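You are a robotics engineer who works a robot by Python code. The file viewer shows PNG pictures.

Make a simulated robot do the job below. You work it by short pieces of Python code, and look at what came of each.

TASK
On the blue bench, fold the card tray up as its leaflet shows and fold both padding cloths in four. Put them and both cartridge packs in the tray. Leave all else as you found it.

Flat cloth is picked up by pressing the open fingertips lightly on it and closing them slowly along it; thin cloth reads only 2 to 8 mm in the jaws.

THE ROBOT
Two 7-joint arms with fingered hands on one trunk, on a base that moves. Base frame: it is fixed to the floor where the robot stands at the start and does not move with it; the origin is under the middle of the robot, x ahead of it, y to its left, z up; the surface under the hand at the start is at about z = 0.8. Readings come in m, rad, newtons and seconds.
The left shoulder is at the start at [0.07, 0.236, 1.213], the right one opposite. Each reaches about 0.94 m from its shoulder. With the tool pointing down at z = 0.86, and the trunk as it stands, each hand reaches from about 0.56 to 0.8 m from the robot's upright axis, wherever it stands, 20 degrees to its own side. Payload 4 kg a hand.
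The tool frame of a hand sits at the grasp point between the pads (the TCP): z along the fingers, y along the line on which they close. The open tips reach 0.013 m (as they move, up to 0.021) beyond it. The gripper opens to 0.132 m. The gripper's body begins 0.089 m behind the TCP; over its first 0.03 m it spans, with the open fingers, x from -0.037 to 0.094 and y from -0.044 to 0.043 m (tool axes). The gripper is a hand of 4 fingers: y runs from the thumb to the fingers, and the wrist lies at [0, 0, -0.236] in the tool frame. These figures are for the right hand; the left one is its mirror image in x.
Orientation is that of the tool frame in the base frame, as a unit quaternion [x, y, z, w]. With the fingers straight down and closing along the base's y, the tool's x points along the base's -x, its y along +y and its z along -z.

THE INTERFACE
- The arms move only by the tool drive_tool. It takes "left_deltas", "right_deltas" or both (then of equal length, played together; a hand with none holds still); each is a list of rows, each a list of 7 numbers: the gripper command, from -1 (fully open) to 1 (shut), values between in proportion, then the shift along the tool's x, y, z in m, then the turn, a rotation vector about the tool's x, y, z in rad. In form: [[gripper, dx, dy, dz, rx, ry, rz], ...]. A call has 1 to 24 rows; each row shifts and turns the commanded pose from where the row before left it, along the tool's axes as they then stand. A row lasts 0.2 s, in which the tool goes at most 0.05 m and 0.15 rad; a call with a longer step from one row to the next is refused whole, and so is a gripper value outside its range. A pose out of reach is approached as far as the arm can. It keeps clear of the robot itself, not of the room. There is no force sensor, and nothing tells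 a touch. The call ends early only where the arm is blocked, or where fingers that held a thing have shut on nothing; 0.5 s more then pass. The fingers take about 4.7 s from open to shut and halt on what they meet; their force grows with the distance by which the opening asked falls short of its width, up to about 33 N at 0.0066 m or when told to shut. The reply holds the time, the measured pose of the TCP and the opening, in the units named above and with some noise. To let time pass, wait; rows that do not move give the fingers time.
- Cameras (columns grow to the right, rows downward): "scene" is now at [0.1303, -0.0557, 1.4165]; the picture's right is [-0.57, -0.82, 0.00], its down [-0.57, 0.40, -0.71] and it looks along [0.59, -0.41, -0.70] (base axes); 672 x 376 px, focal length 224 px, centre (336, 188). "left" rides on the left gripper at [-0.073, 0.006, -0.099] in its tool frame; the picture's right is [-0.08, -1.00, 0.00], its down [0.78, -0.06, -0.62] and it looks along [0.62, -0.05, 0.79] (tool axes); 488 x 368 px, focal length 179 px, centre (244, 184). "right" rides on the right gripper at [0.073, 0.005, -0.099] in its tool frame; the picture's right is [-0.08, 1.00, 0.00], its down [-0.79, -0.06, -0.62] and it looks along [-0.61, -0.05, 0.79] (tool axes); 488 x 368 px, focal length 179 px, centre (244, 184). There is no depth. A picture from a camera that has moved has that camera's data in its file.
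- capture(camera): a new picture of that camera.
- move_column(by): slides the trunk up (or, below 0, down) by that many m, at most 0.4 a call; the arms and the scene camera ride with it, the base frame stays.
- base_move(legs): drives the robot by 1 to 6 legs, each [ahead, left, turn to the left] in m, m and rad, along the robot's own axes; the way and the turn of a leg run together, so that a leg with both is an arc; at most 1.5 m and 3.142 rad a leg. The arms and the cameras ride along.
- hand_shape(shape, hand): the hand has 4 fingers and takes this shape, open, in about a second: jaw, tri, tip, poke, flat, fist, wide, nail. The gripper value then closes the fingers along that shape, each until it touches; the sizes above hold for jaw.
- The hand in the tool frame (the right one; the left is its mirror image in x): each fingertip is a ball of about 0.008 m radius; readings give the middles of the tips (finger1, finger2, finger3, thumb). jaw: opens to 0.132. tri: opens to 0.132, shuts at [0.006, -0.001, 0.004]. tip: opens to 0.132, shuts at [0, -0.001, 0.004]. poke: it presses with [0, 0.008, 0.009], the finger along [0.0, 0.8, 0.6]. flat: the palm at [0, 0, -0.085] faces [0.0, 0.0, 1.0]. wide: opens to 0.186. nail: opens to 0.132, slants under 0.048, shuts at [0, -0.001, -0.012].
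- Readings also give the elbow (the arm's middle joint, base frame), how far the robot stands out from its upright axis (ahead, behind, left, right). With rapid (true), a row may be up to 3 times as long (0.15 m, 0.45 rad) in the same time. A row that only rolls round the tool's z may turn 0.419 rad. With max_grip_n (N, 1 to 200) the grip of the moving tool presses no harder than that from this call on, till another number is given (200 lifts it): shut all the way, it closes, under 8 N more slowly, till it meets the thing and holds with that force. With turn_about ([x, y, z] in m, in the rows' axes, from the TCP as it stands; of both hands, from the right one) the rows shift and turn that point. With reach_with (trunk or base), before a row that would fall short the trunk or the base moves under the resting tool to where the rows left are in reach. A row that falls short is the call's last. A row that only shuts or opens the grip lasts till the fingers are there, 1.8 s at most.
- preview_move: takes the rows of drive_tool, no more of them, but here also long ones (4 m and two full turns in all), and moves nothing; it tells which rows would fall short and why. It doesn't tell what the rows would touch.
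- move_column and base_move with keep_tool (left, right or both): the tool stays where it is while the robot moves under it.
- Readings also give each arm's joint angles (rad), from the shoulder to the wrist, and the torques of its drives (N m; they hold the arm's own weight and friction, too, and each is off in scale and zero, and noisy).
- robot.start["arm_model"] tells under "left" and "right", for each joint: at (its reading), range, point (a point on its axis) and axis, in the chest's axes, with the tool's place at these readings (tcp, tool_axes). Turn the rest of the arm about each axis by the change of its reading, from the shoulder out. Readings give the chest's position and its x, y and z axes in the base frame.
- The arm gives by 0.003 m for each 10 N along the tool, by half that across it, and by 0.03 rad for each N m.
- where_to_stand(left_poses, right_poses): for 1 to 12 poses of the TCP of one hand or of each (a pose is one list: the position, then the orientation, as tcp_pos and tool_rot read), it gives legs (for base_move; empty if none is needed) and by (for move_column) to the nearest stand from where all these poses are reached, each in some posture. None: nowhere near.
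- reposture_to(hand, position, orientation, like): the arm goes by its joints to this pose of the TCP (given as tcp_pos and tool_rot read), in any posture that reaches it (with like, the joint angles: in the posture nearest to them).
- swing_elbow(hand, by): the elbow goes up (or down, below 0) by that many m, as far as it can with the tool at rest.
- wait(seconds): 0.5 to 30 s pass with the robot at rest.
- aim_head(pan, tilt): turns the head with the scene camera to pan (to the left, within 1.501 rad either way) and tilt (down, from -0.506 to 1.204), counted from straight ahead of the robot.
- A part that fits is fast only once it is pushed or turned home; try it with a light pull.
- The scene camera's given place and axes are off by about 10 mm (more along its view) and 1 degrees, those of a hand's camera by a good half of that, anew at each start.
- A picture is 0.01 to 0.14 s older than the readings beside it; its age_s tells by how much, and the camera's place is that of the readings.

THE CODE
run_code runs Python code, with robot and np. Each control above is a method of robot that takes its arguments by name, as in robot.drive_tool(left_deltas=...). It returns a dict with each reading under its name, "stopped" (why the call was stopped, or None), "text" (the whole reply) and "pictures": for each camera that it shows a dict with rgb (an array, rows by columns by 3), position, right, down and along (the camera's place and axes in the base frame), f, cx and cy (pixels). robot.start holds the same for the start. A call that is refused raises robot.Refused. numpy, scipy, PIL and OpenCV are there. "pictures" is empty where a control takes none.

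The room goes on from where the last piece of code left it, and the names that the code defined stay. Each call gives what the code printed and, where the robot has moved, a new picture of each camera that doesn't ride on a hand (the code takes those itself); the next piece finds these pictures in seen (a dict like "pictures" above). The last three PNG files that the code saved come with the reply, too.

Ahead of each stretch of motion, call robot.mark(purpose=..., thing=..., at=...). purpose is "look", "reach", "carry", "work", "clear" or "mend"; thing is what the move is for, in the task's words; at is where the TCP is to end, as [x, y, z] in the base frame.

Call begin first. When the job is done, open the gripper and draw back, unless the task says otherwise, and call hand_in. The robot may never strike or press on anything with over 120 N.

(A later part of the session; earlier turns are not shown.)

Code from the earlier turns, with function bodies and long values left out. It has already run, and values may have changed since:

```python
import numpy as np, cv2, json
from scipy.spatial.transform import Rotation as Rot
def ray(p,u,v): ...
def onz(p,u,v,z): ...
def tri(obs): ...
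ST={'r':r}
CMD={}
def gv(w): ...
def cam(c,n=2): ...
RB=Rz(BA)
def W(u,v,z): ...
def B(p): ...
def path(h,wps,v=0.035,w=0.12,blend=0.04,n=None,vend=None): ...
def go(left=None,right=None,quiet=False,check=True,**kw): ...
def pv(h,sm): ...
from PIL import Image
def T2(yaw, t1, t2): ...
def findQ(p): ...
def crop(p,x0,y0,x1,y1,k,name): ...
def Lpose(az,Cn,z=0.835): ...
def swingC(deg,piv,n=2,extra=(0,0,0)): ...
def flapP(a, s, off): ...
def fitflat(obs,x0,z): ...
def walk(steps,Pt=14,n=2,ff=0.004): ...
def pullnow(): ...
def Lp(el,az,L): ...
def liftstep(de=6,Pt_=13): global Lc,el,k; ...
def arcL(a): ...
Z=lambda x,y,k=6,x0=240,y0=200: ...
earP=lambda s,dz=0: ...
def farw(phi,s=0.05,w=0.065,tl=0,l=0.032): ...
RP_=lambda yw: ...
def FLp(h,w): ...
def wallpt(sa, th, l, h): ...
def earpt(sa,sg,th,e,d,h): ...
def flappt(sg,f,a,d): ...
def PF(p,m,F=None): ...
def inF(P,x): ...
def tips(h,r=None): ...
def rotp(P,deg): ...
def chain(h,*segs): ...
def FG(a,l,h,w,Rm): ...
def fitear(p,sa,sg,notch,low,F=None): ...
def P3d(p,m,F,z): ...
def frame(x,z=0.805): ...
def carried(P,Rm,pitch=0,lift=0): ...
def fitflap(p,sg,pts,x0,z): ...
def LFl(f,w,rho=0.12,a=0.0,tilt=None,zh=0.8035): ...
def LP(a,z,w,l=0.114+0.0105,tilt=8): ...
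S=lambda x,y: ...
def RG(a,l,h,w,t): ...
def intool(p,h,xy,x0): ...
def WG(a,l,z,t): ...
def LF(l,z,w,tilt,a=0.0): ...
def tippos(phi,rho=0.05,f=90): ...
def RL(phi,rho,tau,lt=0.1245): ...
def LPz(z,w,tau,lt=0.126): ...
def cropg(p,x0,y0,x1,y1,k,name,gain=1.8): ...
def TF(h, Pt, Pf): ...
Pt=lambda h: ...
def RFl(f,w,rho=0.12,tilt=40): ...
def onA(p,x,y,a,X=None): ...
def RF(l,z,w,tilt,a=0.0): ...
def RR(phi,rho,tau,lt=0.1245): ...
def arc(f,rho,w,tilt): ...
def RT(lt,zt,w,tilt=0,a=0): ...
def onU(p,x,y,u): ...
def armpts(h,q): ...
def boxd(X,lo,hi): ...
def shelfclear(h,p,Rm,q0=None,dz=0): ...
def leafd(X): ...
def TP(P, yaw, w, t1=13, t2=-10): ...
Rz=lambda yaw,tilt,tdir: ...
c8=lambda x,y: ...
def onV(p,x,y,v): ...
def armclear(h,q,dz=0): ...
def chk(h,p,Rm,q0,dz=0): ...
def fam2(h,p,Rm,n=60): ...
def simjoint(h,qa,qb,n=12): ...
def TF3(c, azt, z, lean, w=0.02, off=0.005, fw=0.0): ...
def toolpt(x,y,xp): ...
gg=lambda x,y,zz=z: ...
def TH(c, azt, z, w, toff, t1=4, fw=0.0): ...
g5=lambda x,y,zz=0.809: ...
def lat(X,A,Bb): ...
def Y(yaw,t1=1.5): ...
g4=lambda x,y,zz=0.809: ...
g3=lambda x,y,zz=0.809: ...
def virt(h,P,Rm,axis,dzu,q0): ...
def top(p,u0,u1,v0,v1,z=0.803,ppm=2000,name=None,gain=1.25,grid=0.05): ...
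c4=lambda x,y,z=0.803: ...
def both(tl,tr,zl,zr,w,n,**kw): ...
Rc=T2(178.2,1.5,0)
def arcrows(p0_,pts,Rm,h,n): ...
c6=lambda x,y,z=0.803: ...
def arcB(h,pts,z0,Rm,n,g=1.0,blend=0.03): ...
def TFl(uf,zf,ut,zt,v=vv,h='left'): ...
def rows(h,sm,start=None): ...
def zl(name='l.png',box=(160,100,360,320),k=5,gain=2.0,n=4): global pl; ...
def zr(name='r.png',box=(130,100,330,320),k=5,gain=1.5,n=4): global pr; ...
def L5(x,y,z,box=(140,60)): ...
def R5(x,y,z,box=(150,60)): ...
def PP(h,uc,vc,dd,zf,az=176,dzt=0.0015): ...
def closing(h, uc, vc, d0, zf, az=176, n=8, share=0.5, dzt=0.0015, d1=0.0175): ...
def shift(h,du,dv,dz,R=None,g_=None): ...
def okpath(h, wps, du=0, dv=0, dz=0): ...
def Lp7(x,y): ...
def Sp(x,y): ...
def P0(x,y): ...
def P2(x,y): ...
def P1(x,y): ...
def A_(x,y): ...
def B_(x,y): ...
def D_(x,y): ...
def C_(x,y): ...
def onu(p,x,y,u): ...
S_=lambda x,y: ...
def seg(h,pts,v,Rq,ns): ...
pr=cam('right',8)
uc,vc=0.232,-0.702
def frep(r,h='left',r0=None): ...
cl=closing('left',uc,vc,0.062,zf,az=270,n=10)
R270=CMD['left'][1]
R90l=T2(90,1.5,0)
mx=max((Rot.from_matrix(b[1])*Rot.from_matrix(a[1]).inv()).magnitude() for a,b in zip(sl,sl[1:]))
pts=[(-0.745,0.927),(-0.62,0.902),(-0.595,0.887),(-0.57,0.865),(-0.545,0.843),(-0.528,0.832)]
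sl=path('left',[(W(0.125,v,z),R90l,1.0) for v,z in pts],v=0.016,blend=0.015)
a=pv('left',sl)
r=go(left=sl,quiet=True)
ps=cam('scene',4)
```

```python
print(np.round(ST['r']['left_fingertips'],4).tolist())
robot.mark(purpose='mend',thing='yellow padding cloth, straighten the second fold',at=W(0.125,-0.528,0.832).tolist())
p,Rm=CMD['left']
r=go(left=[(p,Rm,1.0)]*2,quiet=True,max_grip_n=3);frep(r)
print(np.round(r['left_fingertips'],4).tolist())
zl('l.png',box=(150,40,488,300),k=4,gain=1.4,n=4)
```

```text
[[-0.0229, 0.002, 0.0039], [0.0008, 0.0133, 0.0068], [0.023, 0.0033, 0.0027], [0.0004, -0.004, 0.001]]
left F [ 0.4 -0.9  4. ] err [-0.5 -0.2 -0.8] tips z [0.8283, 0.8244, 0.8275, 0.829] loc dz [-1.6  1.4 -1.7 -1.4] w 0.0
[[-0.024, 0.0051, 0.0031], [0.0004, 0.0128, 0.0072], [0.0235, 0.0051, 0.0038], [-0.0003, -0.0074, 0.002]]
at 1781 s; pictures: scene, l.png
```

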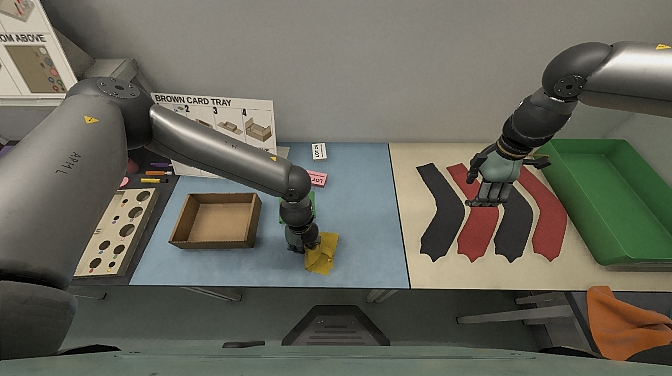

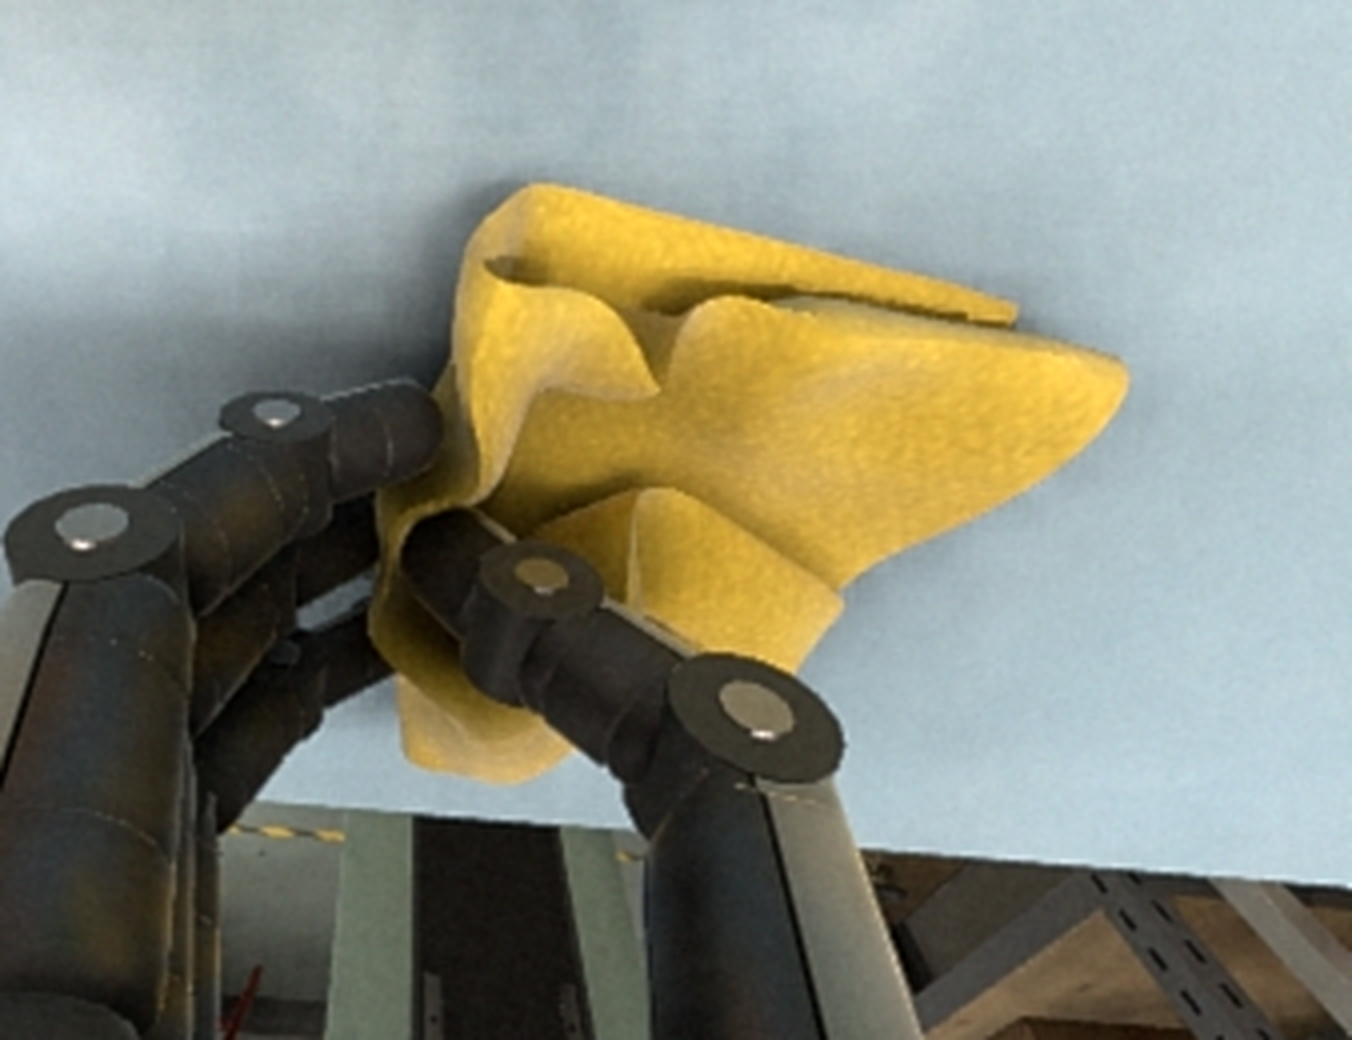

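```python
sl=path('left',[(W(0.125,-0.545,0.87),R90l,1.0),(W(0.125,-0.55,0.91),R90l,1.0),(W(0.125,-0.53,0.95),R90l,1.0)],v=0.016,blend=0.02)
r=go(left=sl,quiet=True);frep(r)
print(np.round(r['left_fingertips'],4).tolist())
zl('l.png',box=(130,20,380,280),k=4,gain=1.4,n=4)
ps=cam('scene',4);crop(ps,250,185,370,295,8,'s.png')
zr('r.png',box=(220,200,340,310),k=9,gain=1.6,n=8)
```

```text
left F [-0.3 -1.1  4.9] err [-0.5 -0.7 -0.5] tips z [0.9451, 0.9427, 0.9443, 0.9459] loc dz [-0.1  1.4 -0.2  0. ] w 0.0
[[-0.0227, 0.0059, 0.0046], [0.0004, 0.0128, 0.0072], [0.0224, 0.0061, 0.0053], [-0.0004, -0.0082, 0.0034]]
at 1784 s; pictures: scene, l.png, s.png, r.png
```

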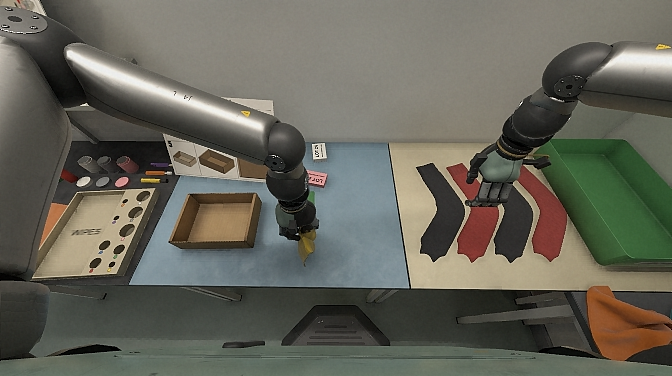

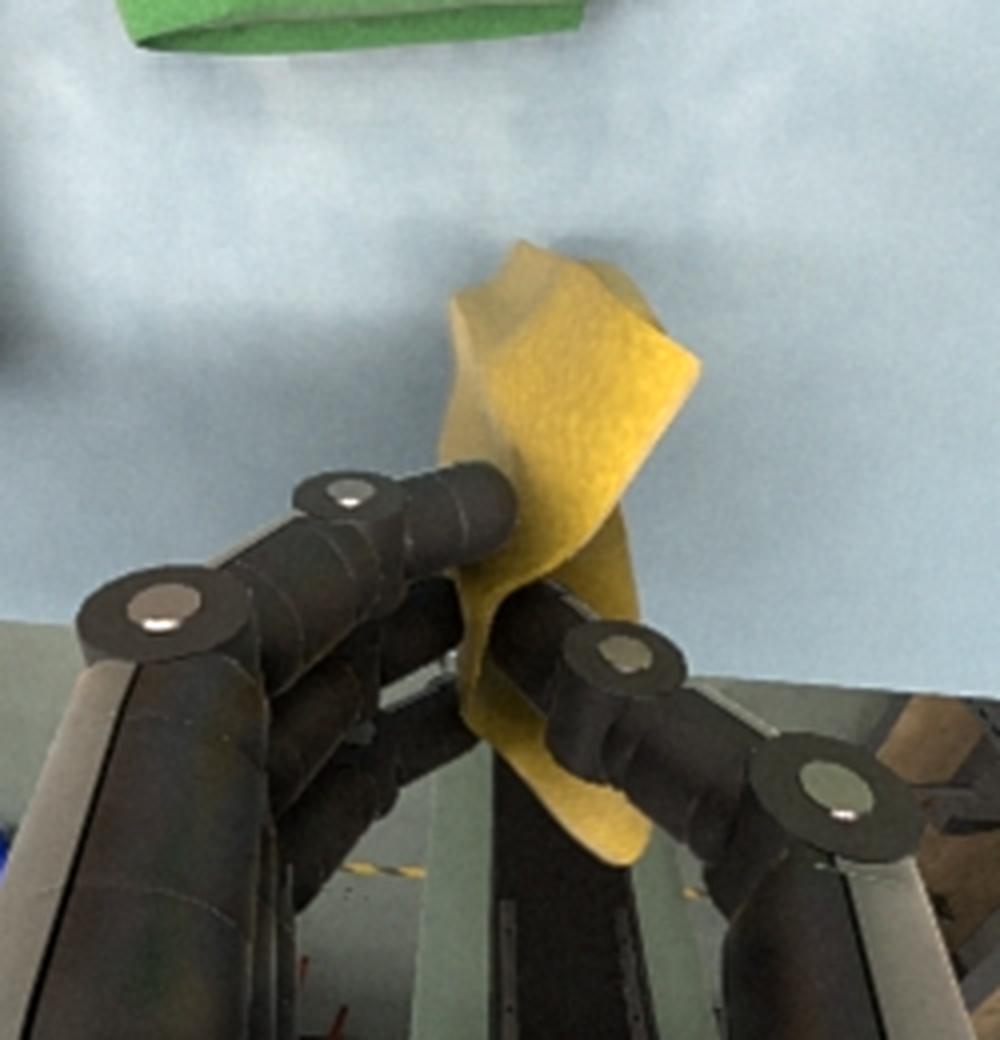

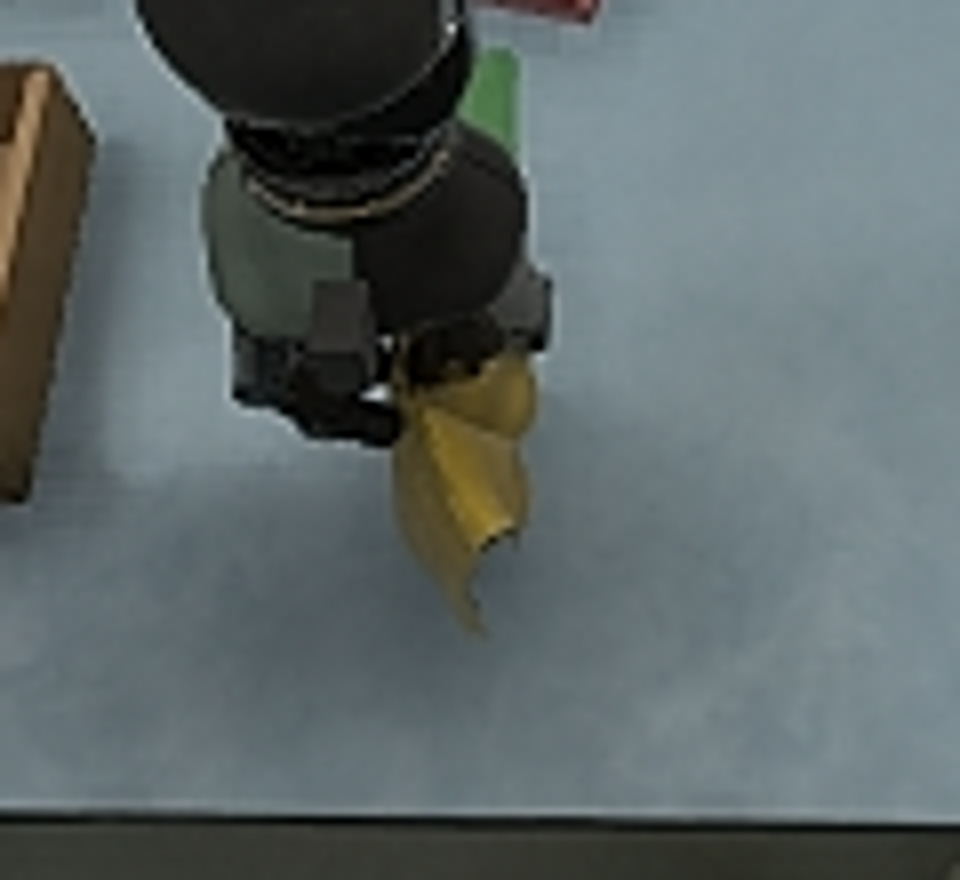

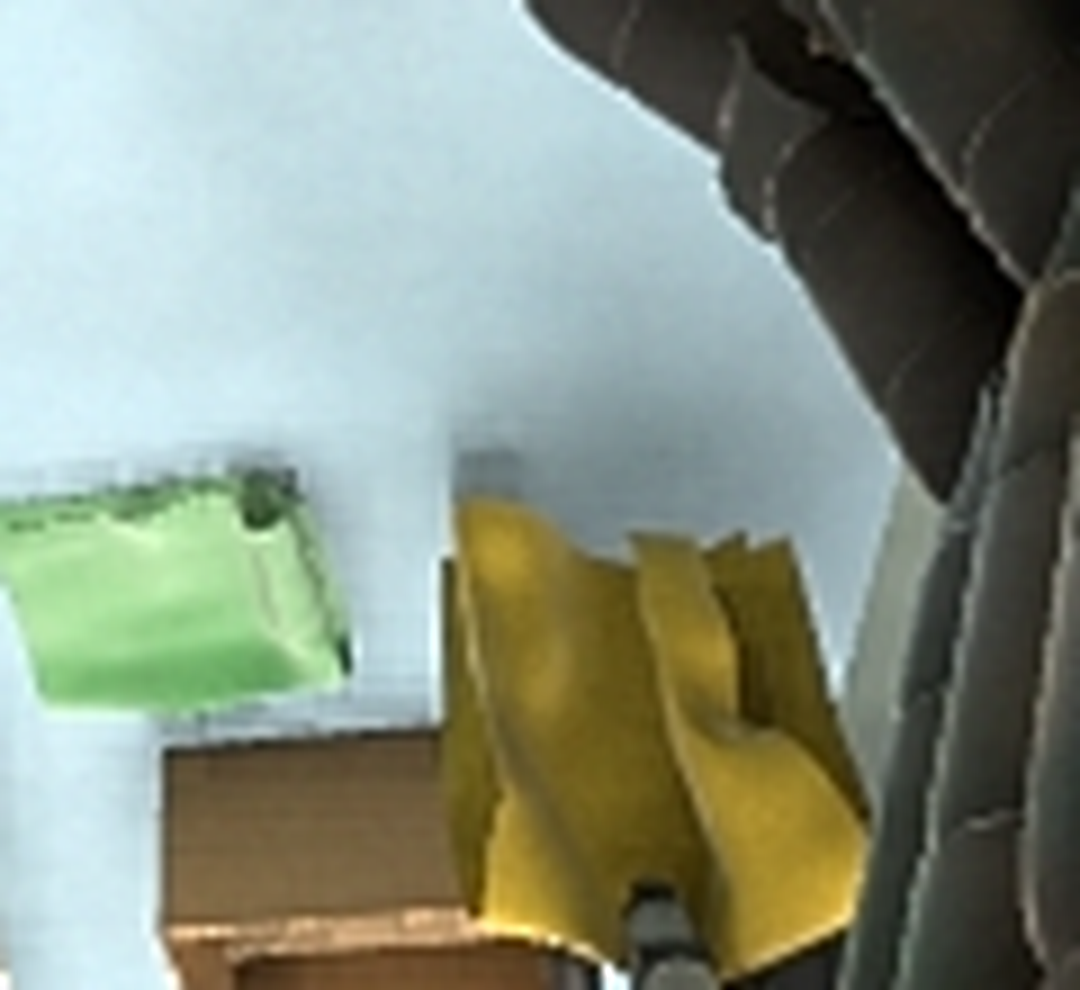

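```python
Rt50=T2(90,-50,0)
print(np.round(RB.T@Rt50,2))
sl=path('left',[(W(0.125,-0.62,0.945),Rt50,1.0)],v=0.016,w=0.09)
a=pv('left',sl);print(len(sl),a[:250]);assert a.startswith('every')
r=go(left=sl,quiet=True);frep(r)
print(np.round(r['left_fingertips'],4).tolist())
zl('l.png',box=(80,20,380,280),k=4,gain=1.4,n=4)
ps=cam('scene',4);crop(ps,270,185,390,295,8,'s.png')
zr('r.png',box=(220,190,340,300),k=9,gain=1.6,n=8)
```

```text
[[-1.    0.    0.  ]
 [ 0.    0.64 -0.77]
 [-0.   -0.77 -0.64]]
12 every row is in reach
left F [ 1.2  1.3 -1.4] err [-0.1  0.5 -0.5] tips z [0.9371, 0.9313, 0.9363, 0.9486] loc dz [-0.1  1.9 -0.2  0. ] w 0.0
[[-0.0227, 0.0059, 0.0046], [0.0, 0.0108, 0.0077], [0.0224, 0.0061, 0.0053], [-0.0004, -0.0082, 0.0034]]
at 1790 s; pictures: scene, l.png, s.png, r.png
```

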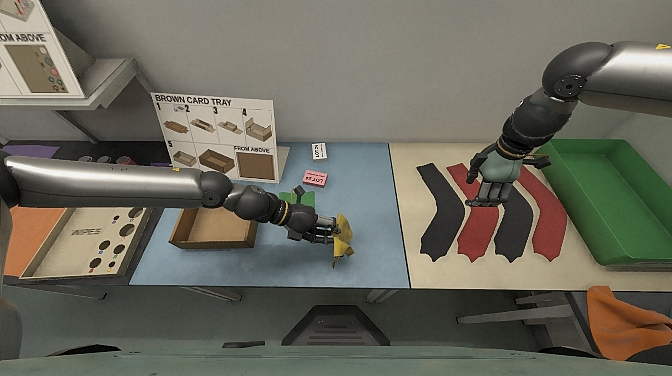

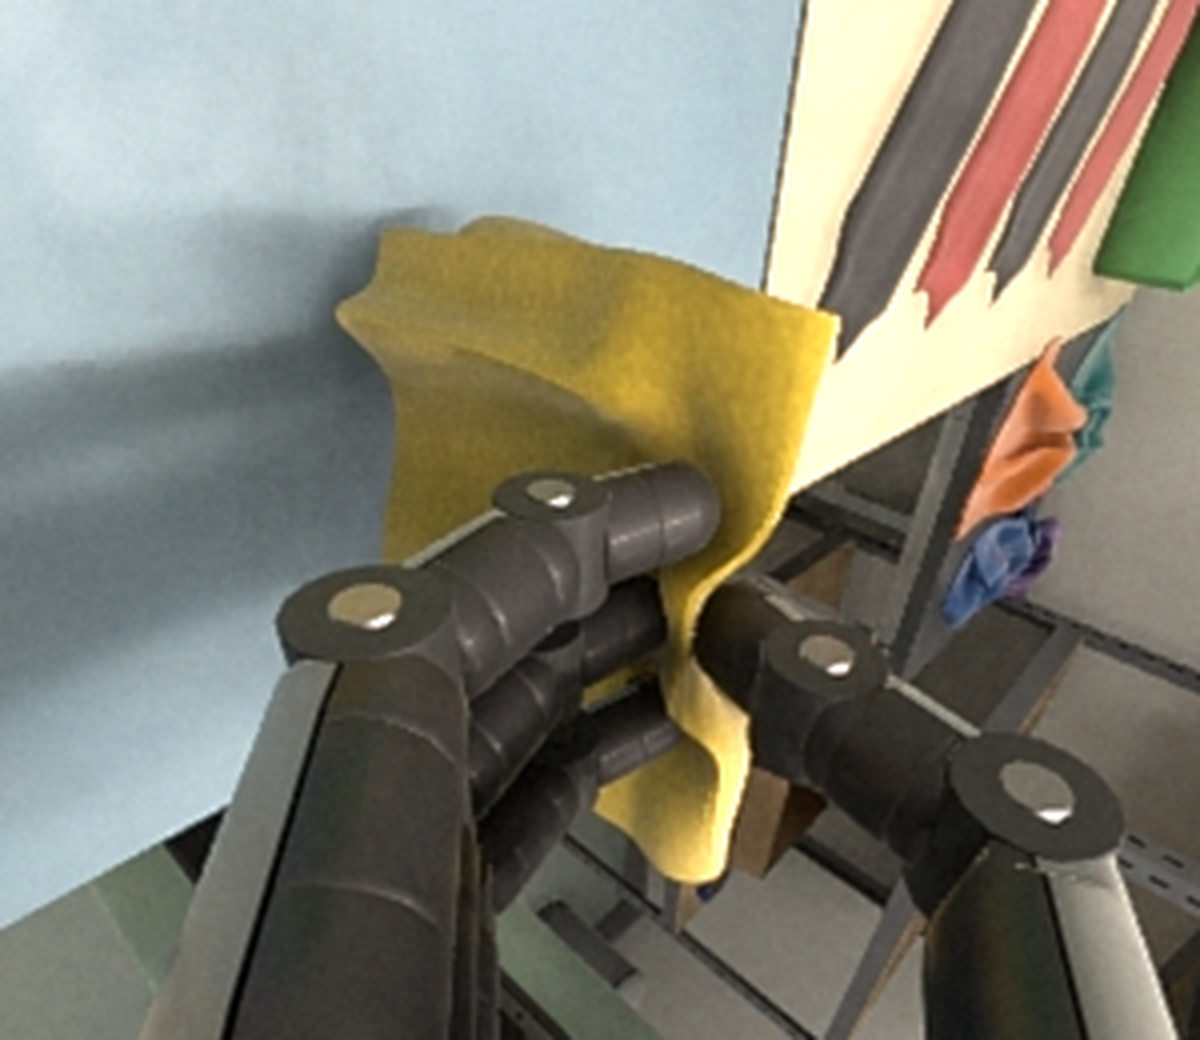

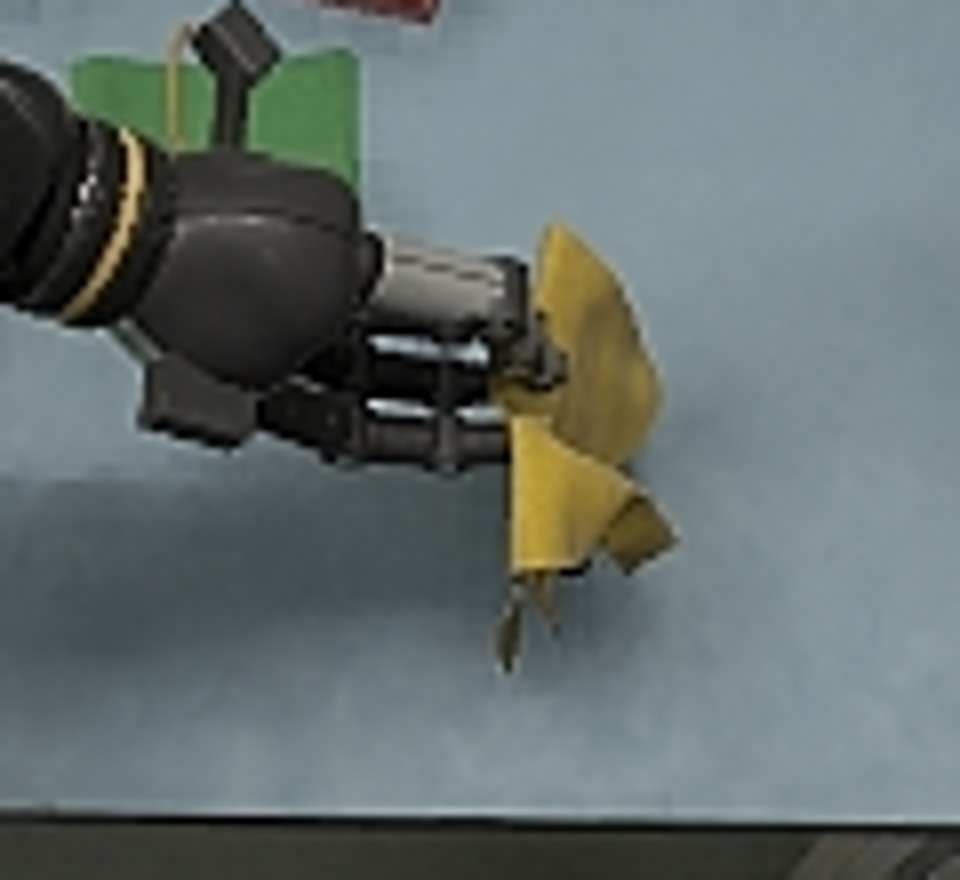

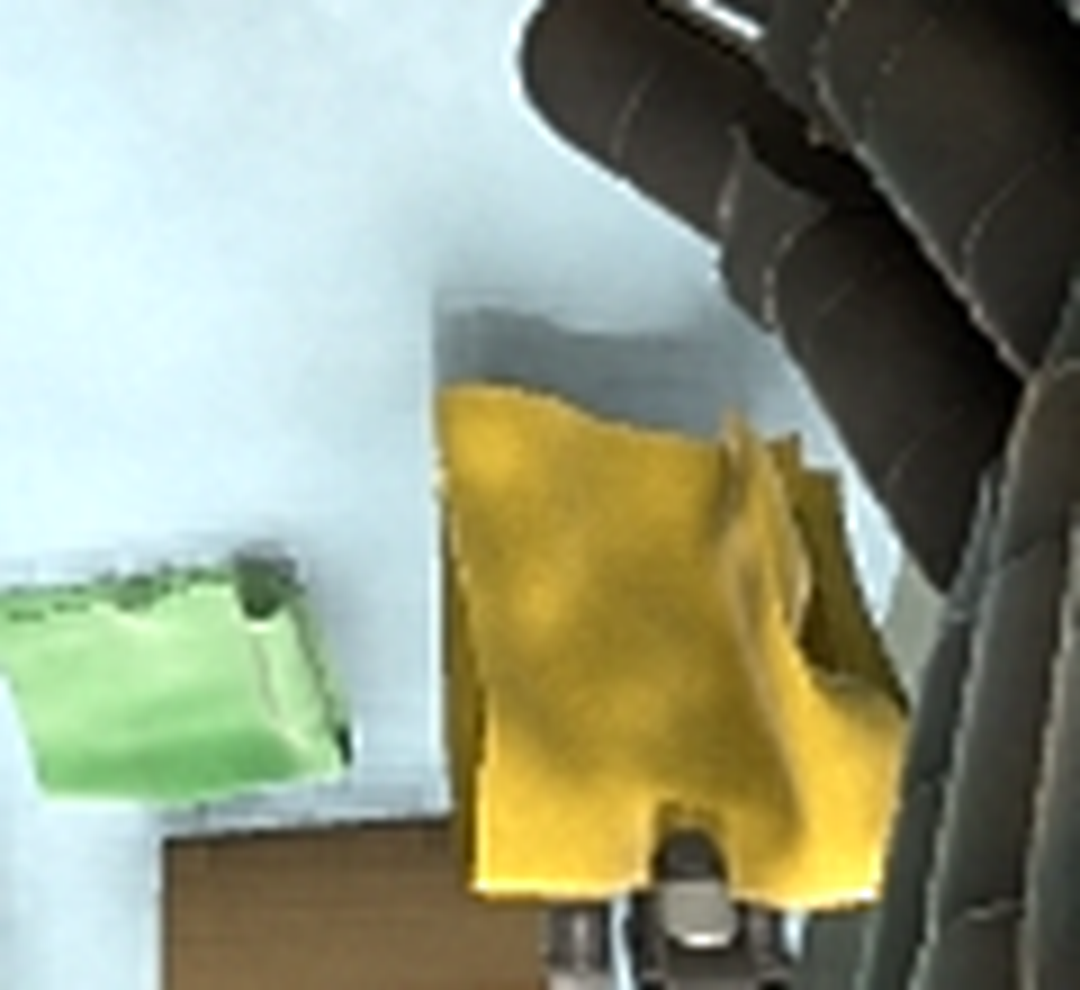

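```python
ps=cam('scene',16);im=np.clip(np.asarray(ps['rgb'],float)*1.5,0,255).astype(np.uint8)
Image.fromarray(im[205:275,320:370]).resize((50*16,70*16),Image.LANCZOS).save('s.png')
zr('r.png',box=(260,222,330,297),k=14,gain=1.5,n=16)
print(B(pr['position']),B(ps['position']))
def onv(p,x,y,v):
    o,d=ray(p,x,y);ob=B(o);db=RB.T@d;return ob+db*(v-ob[1])/db[1]
for (x,y) in [(440,388),(475,890),(880,900),(905,720),(835,472),(798,435),(730,410),(620,420),(800,640)]:
    print((x,y),np.round(onv(pr,220+x/9-.44,190+y/9-.44,-0.635),3))
```

```text
[ 0.1929 -1.0533  1.118 ] [-0.1125 -0.6281  1.522 ]
(440, 388) [ 0.172 -0.635  0.819]
(475, 890) [ 0.181 -0.635  0.96 ]
(880, 900) [ 0.089 -0.635  0.968]
(905, 720) [ 0.07  -0.635  0.928]
(835, 472) [ 0.066 -0.635  0.859]
(798, 435) [ 0.072 -0.635  0.846]
(730, 410) [ 0.089 -0.635  0.836]
(620, 420) [ 0.121 -0.635  0.836]
(800, 640) [ 0.089 -0.635  0.906]
at 1790 s; pictures: s.png, r.png
```

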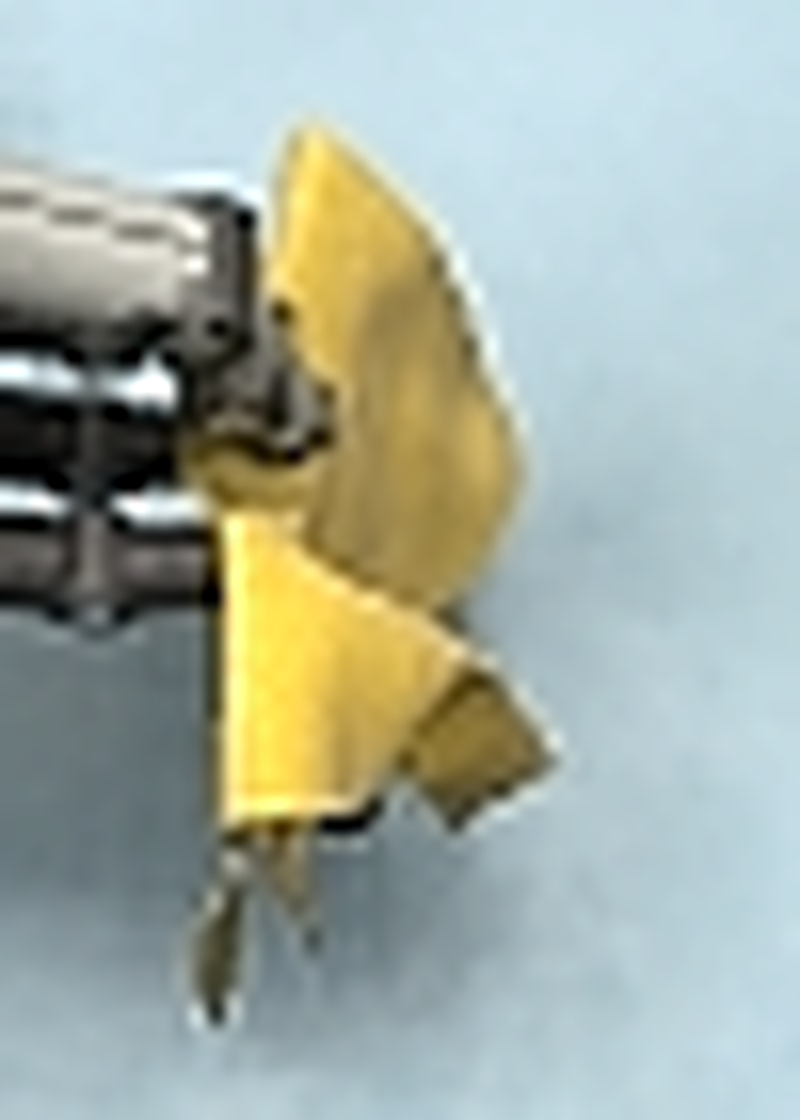

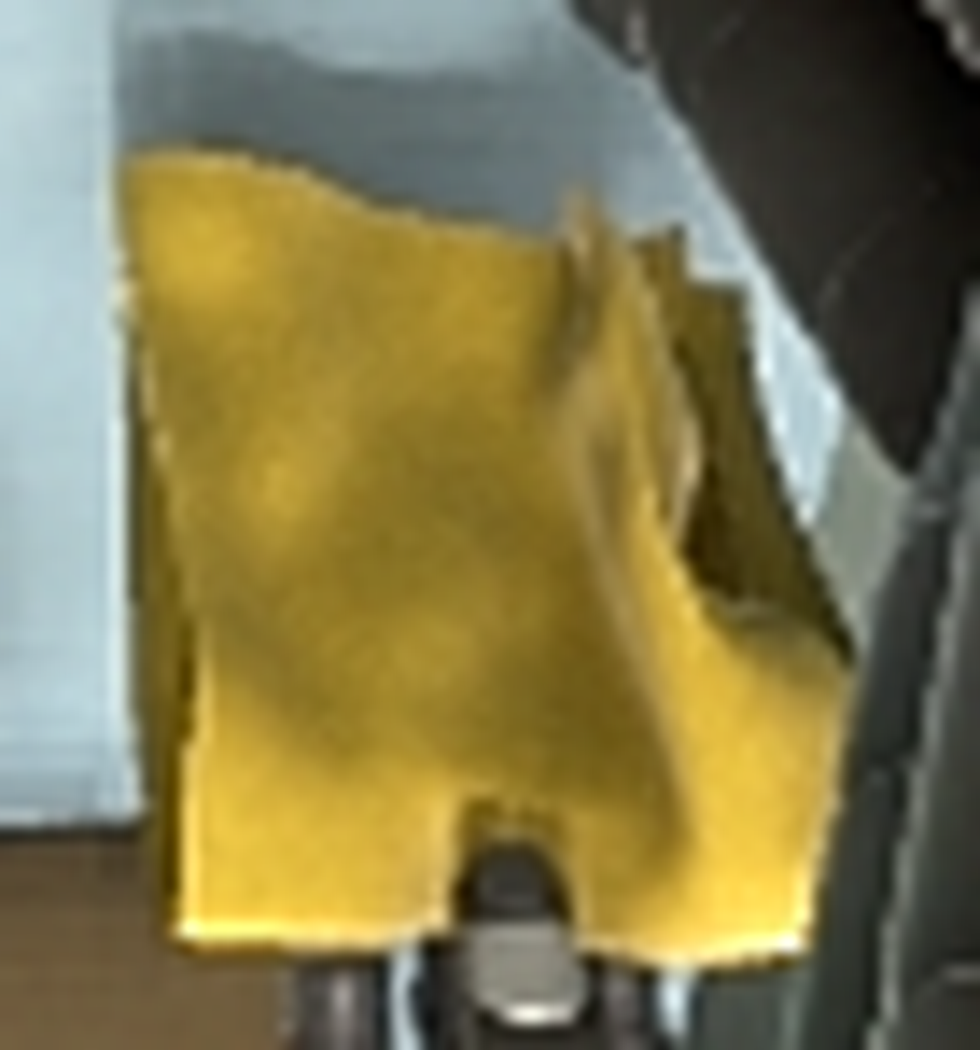

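```python
sl=path('left',[(W(0.125,-0.79,0.94),Rt50,1.0)],v=0.025)
a=pv('left',sl);print(len(sl),a[:250]);assert a.startswith('every')
robot.mark(purpose='work',thing='yellow padding cloth, second fold',at=W(0.125,-0.585,0.834).tolist())
r=go(left=sl,quiet=True);frep(r)
pts=[(-0.775,0.930),(-0.68,0.904),(-0.655,0.888),(-0.63,0.867),(-0.605,0.847),(-0.585,0.835)]
sl=path('left',[(W(0.125,v,z),Rt50,1.0) for v,z in pts],v=0.016,blend=0.015)
a=pv('left',sl);print(len(sl),a[:150]);assert a.startswith('every')
r=go(left=sl,quiet=True);frep(r)
zl('l.png',box=(150,40,488,300),k=4,gain=1.3,n=4)
ps=cam('scene',6);crop(ps,285,195,385,290,10,'s.png')
zr('r.png',box=(240,190,340,270),k=11,gain=1.4,n=8)
```

```text
9 every row is in reach
left F [ 0.8  0.8 -2.5] err [-0.7 -1.2 -1. ] tips z [0.9315, 0.9258, 0.9309, 0.9431] loc dz [-0.1  1.9 -0.2  0. ] w 0.0
17 every row is in reach
left F [ 2.4 -3.2 -4.1] err [-0.1 -0.1 -0.6] tips z [0.827, 0.8212, 0.8262, 0.8385] loc dz [-0.1  1.9 -0.2  0. ] w 0.0
at 1797 s; pictures: scene, l.png, s.png, r.png
```

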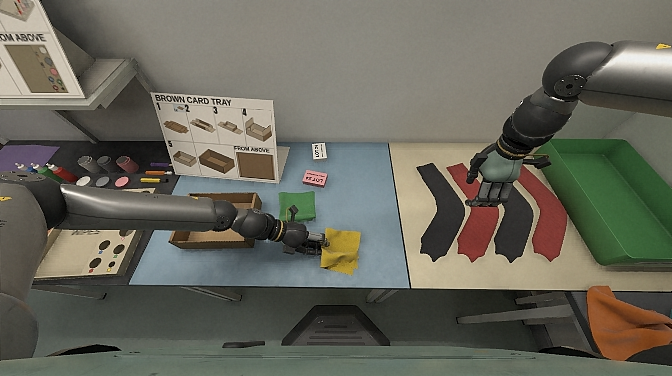

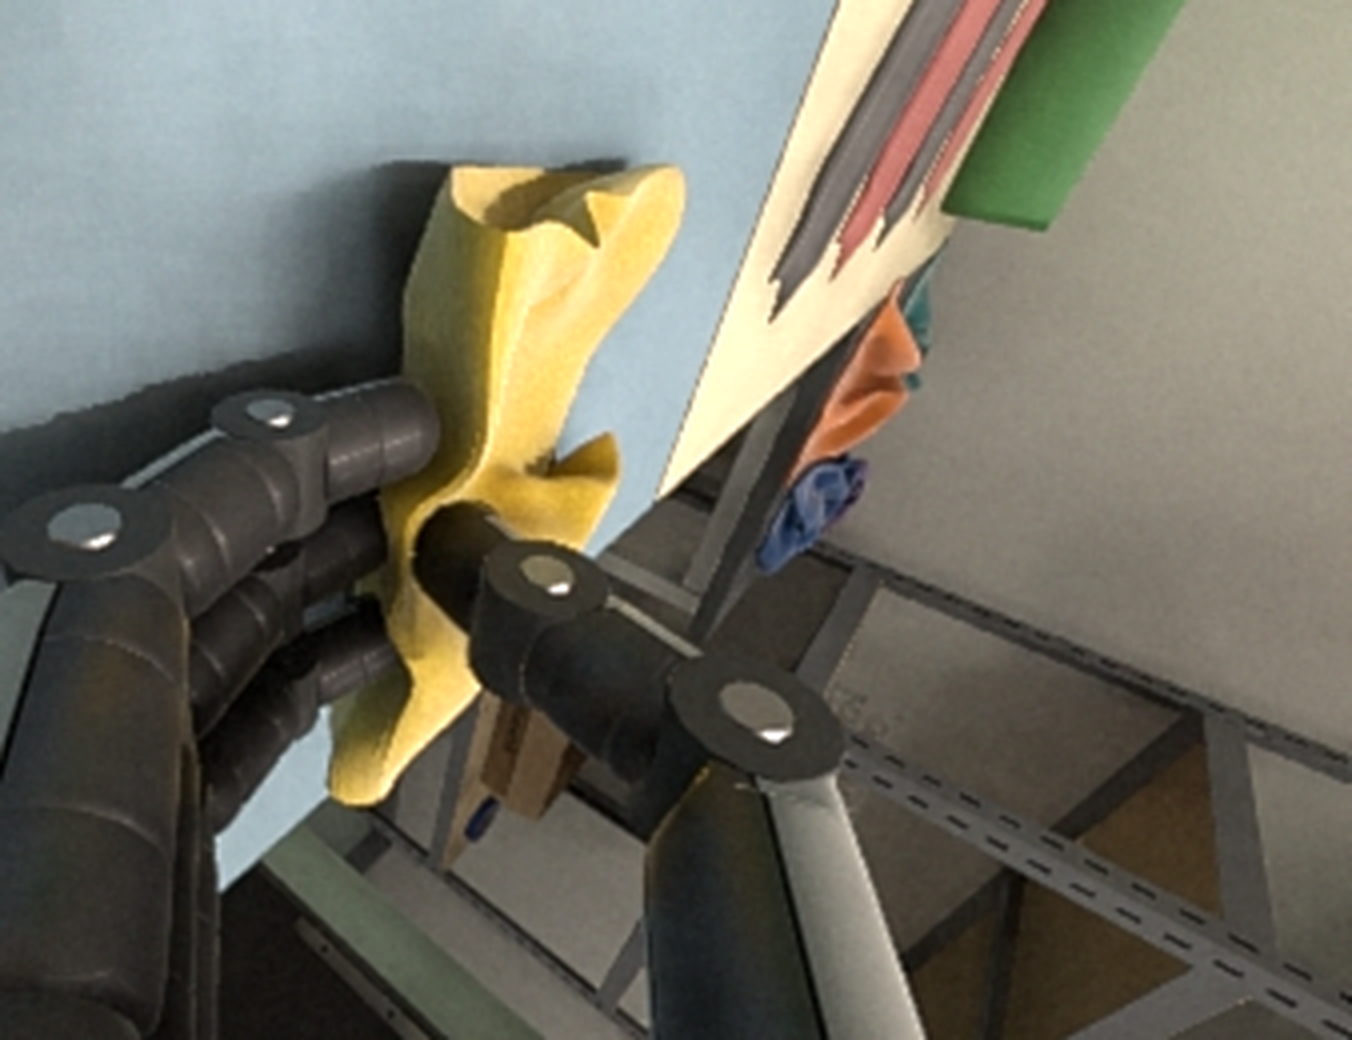

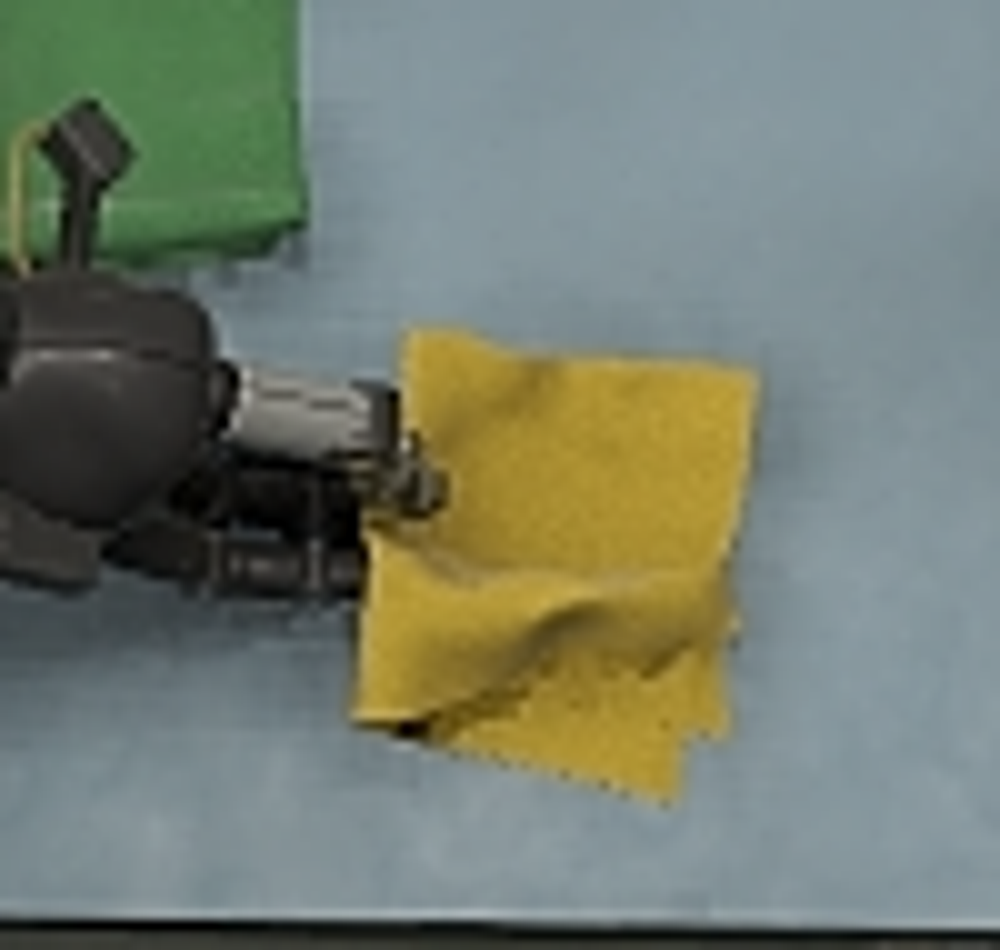

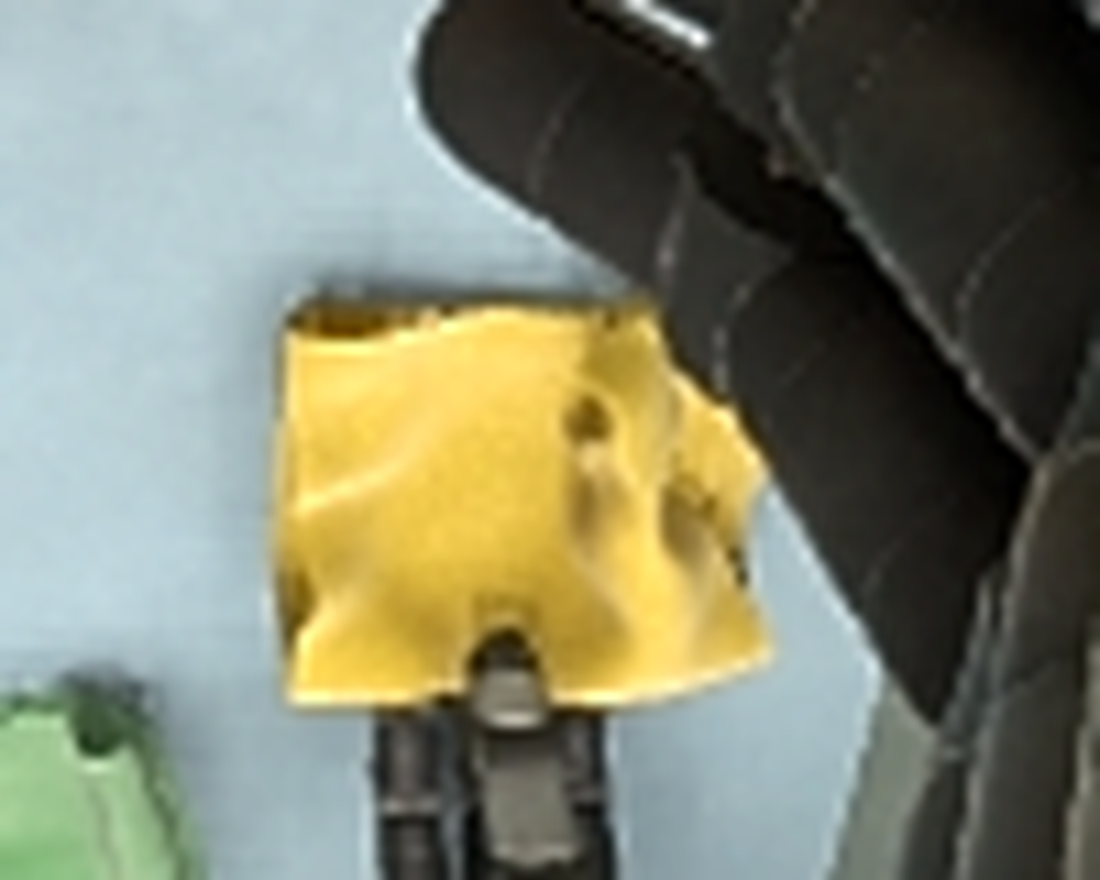

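```python
ps=cam('scene',16)
top(ps,0.02,0.22,-0.74,-0.54,z=0.81,ppm=5000,name='s.png',gain=1.4,grid=0.025)
pl=cam('left',10)
X,e=tri([(ps,285+600/10,195+585/10),(pl,150+612/4,40+433/4)]);print(np.round(B(X),3),e)
for v in (-0.62,-0.64,-0.66,-0.68,-0.70): print(np.round(onv(pl,150+612/4,40+433/4,v),3),np.round(onv(pl,150+615/4,40+480/4,v),3))
```

```text
[ 0.109 -0.659  0.829] [array([ 2.6, -4.8]), array([-11.1,  13.4])]
[ 0.146 -0.62   0.85 ] [ 0.137 -0.62   0.853]
[ 0.136 -0.64   0.843] [ 0.126 -0.64   0.846]
[ 0.126 -0.66   0.836] [ 0.115 -0.66   0.84 ]
[ 0.117 -0.68   0.828] [ 0.104 -0.68   0.833]
[ 0.107 -0.7    0.821] [ 0.093 -0.7    0.826]
at 1797 s; pictures: s.png
```

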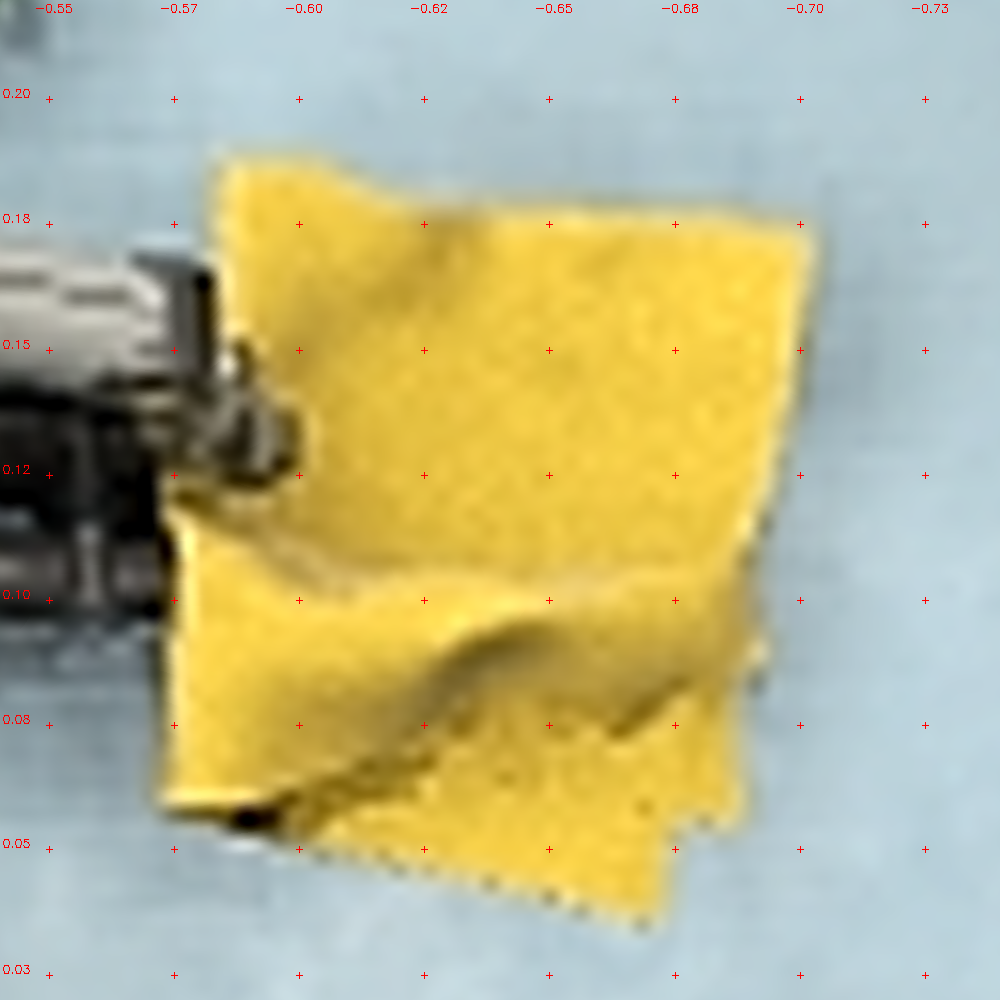

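```python
robot.mark(purpose='mend',thing='yellow padding cloth, smooth the ridge',at=W(0.09,-0.68,0.87).tolist())
sr=path('right',[(W(0.12,-0.78,0.93),Rc,gv(0.035)),(W(0.092,-0.695,0.868),Rc,gv(0.03))],v=0.03)
a=pv('right',sr);print(len(sr),a[:250]);assert a.startswith('every')
r=go(right=sr,quiet=True);rr1=r
zr('r.png',box=(150,90,370,290),k=5,gain=1.4,n=8)
pl=cam('left',6)
```

```text
14 every row is in reach
at 1800 s; pictures: scene, r.png
```

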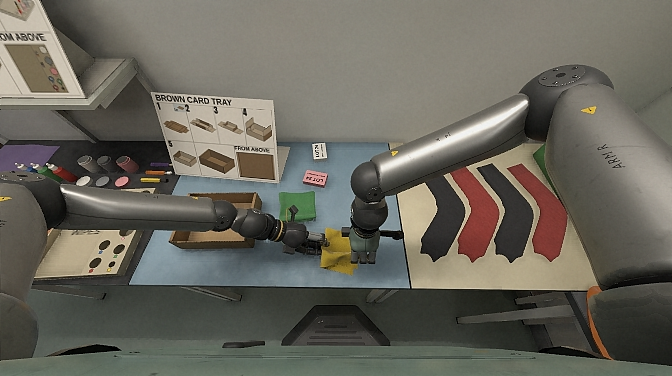

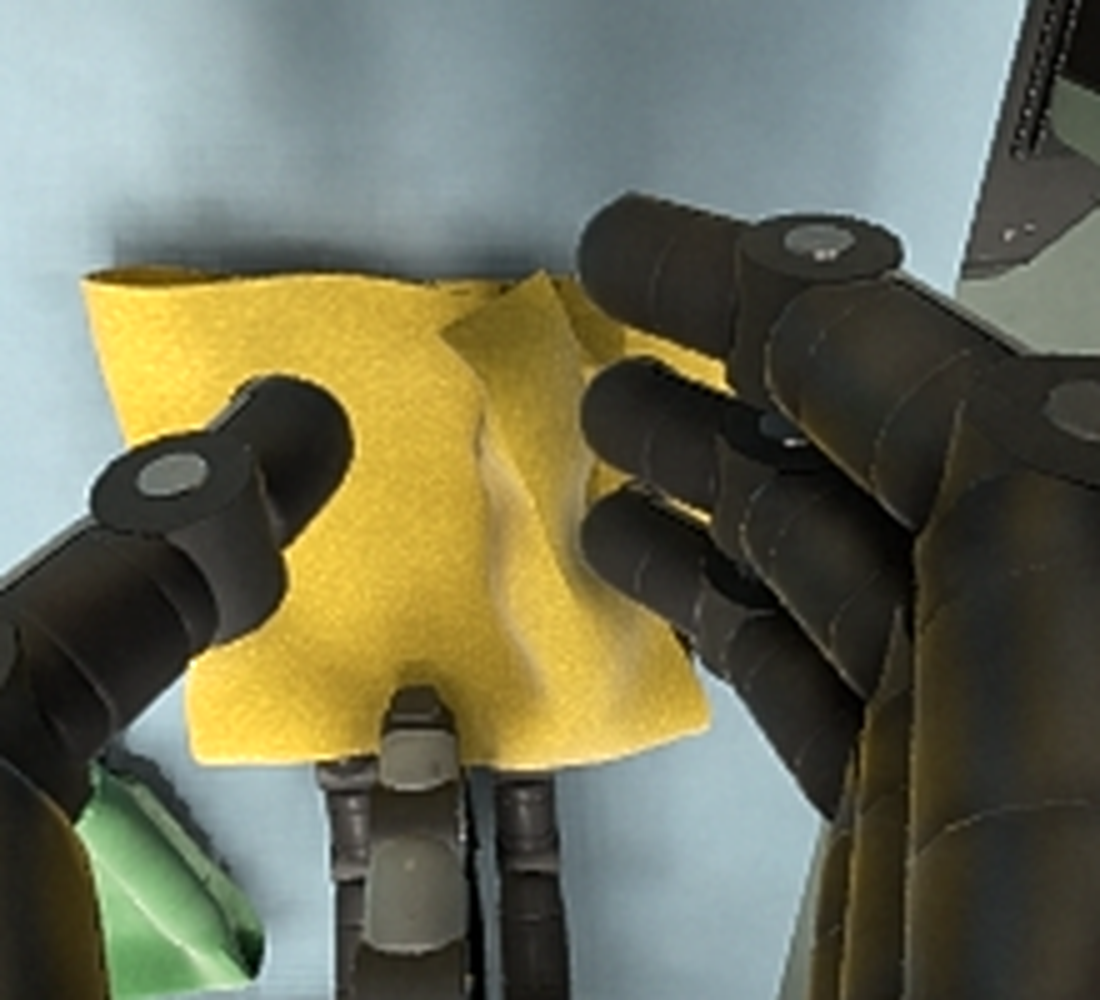

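```python
zr('r.png',box=(222,130,292,210),k=14,gain=1.4,n=20)
im=np.clip(np.asarray(pl['rgb'],float)*1.3,0,255).astype(np.uint8)
pl=cam('left',16);im=np.clip(np.asarray(pl['rgb'],float)*1.3,0,255).astype(np.uint8)
Image.fromarray(im[120:200,260:330]).resize((70*14,80*14),Image.LANCZOS).save('l.png')
X,e=tri([(pr,150+440/5-.4,90+330/5-.4),(pl,150+612/4-.38,40+433/4-.38)]);print(np.round(B(X),3),e)
for z in (0.806,0.812,0.82):print(np.round(B(onz(pr,150+545/5-.4,90+270/5-.4,z)),3))
print(np.round(B(onz(pr,150+82/5-.4,90+278/5-.4,0.818)),3))
```

```text
[ 0.104 -0.691  0.823] [array([-7.1, -2.2]), array([-1.6,  5.6])]
[ 0.078 -0.689  0.806]
[ 0.078 -0.692  0.812]
[ 0.078 -0.696  0.82 ]
[ 0.16  -0.704  0.818]
at 1800 s; pictures: r.png, l.png
```

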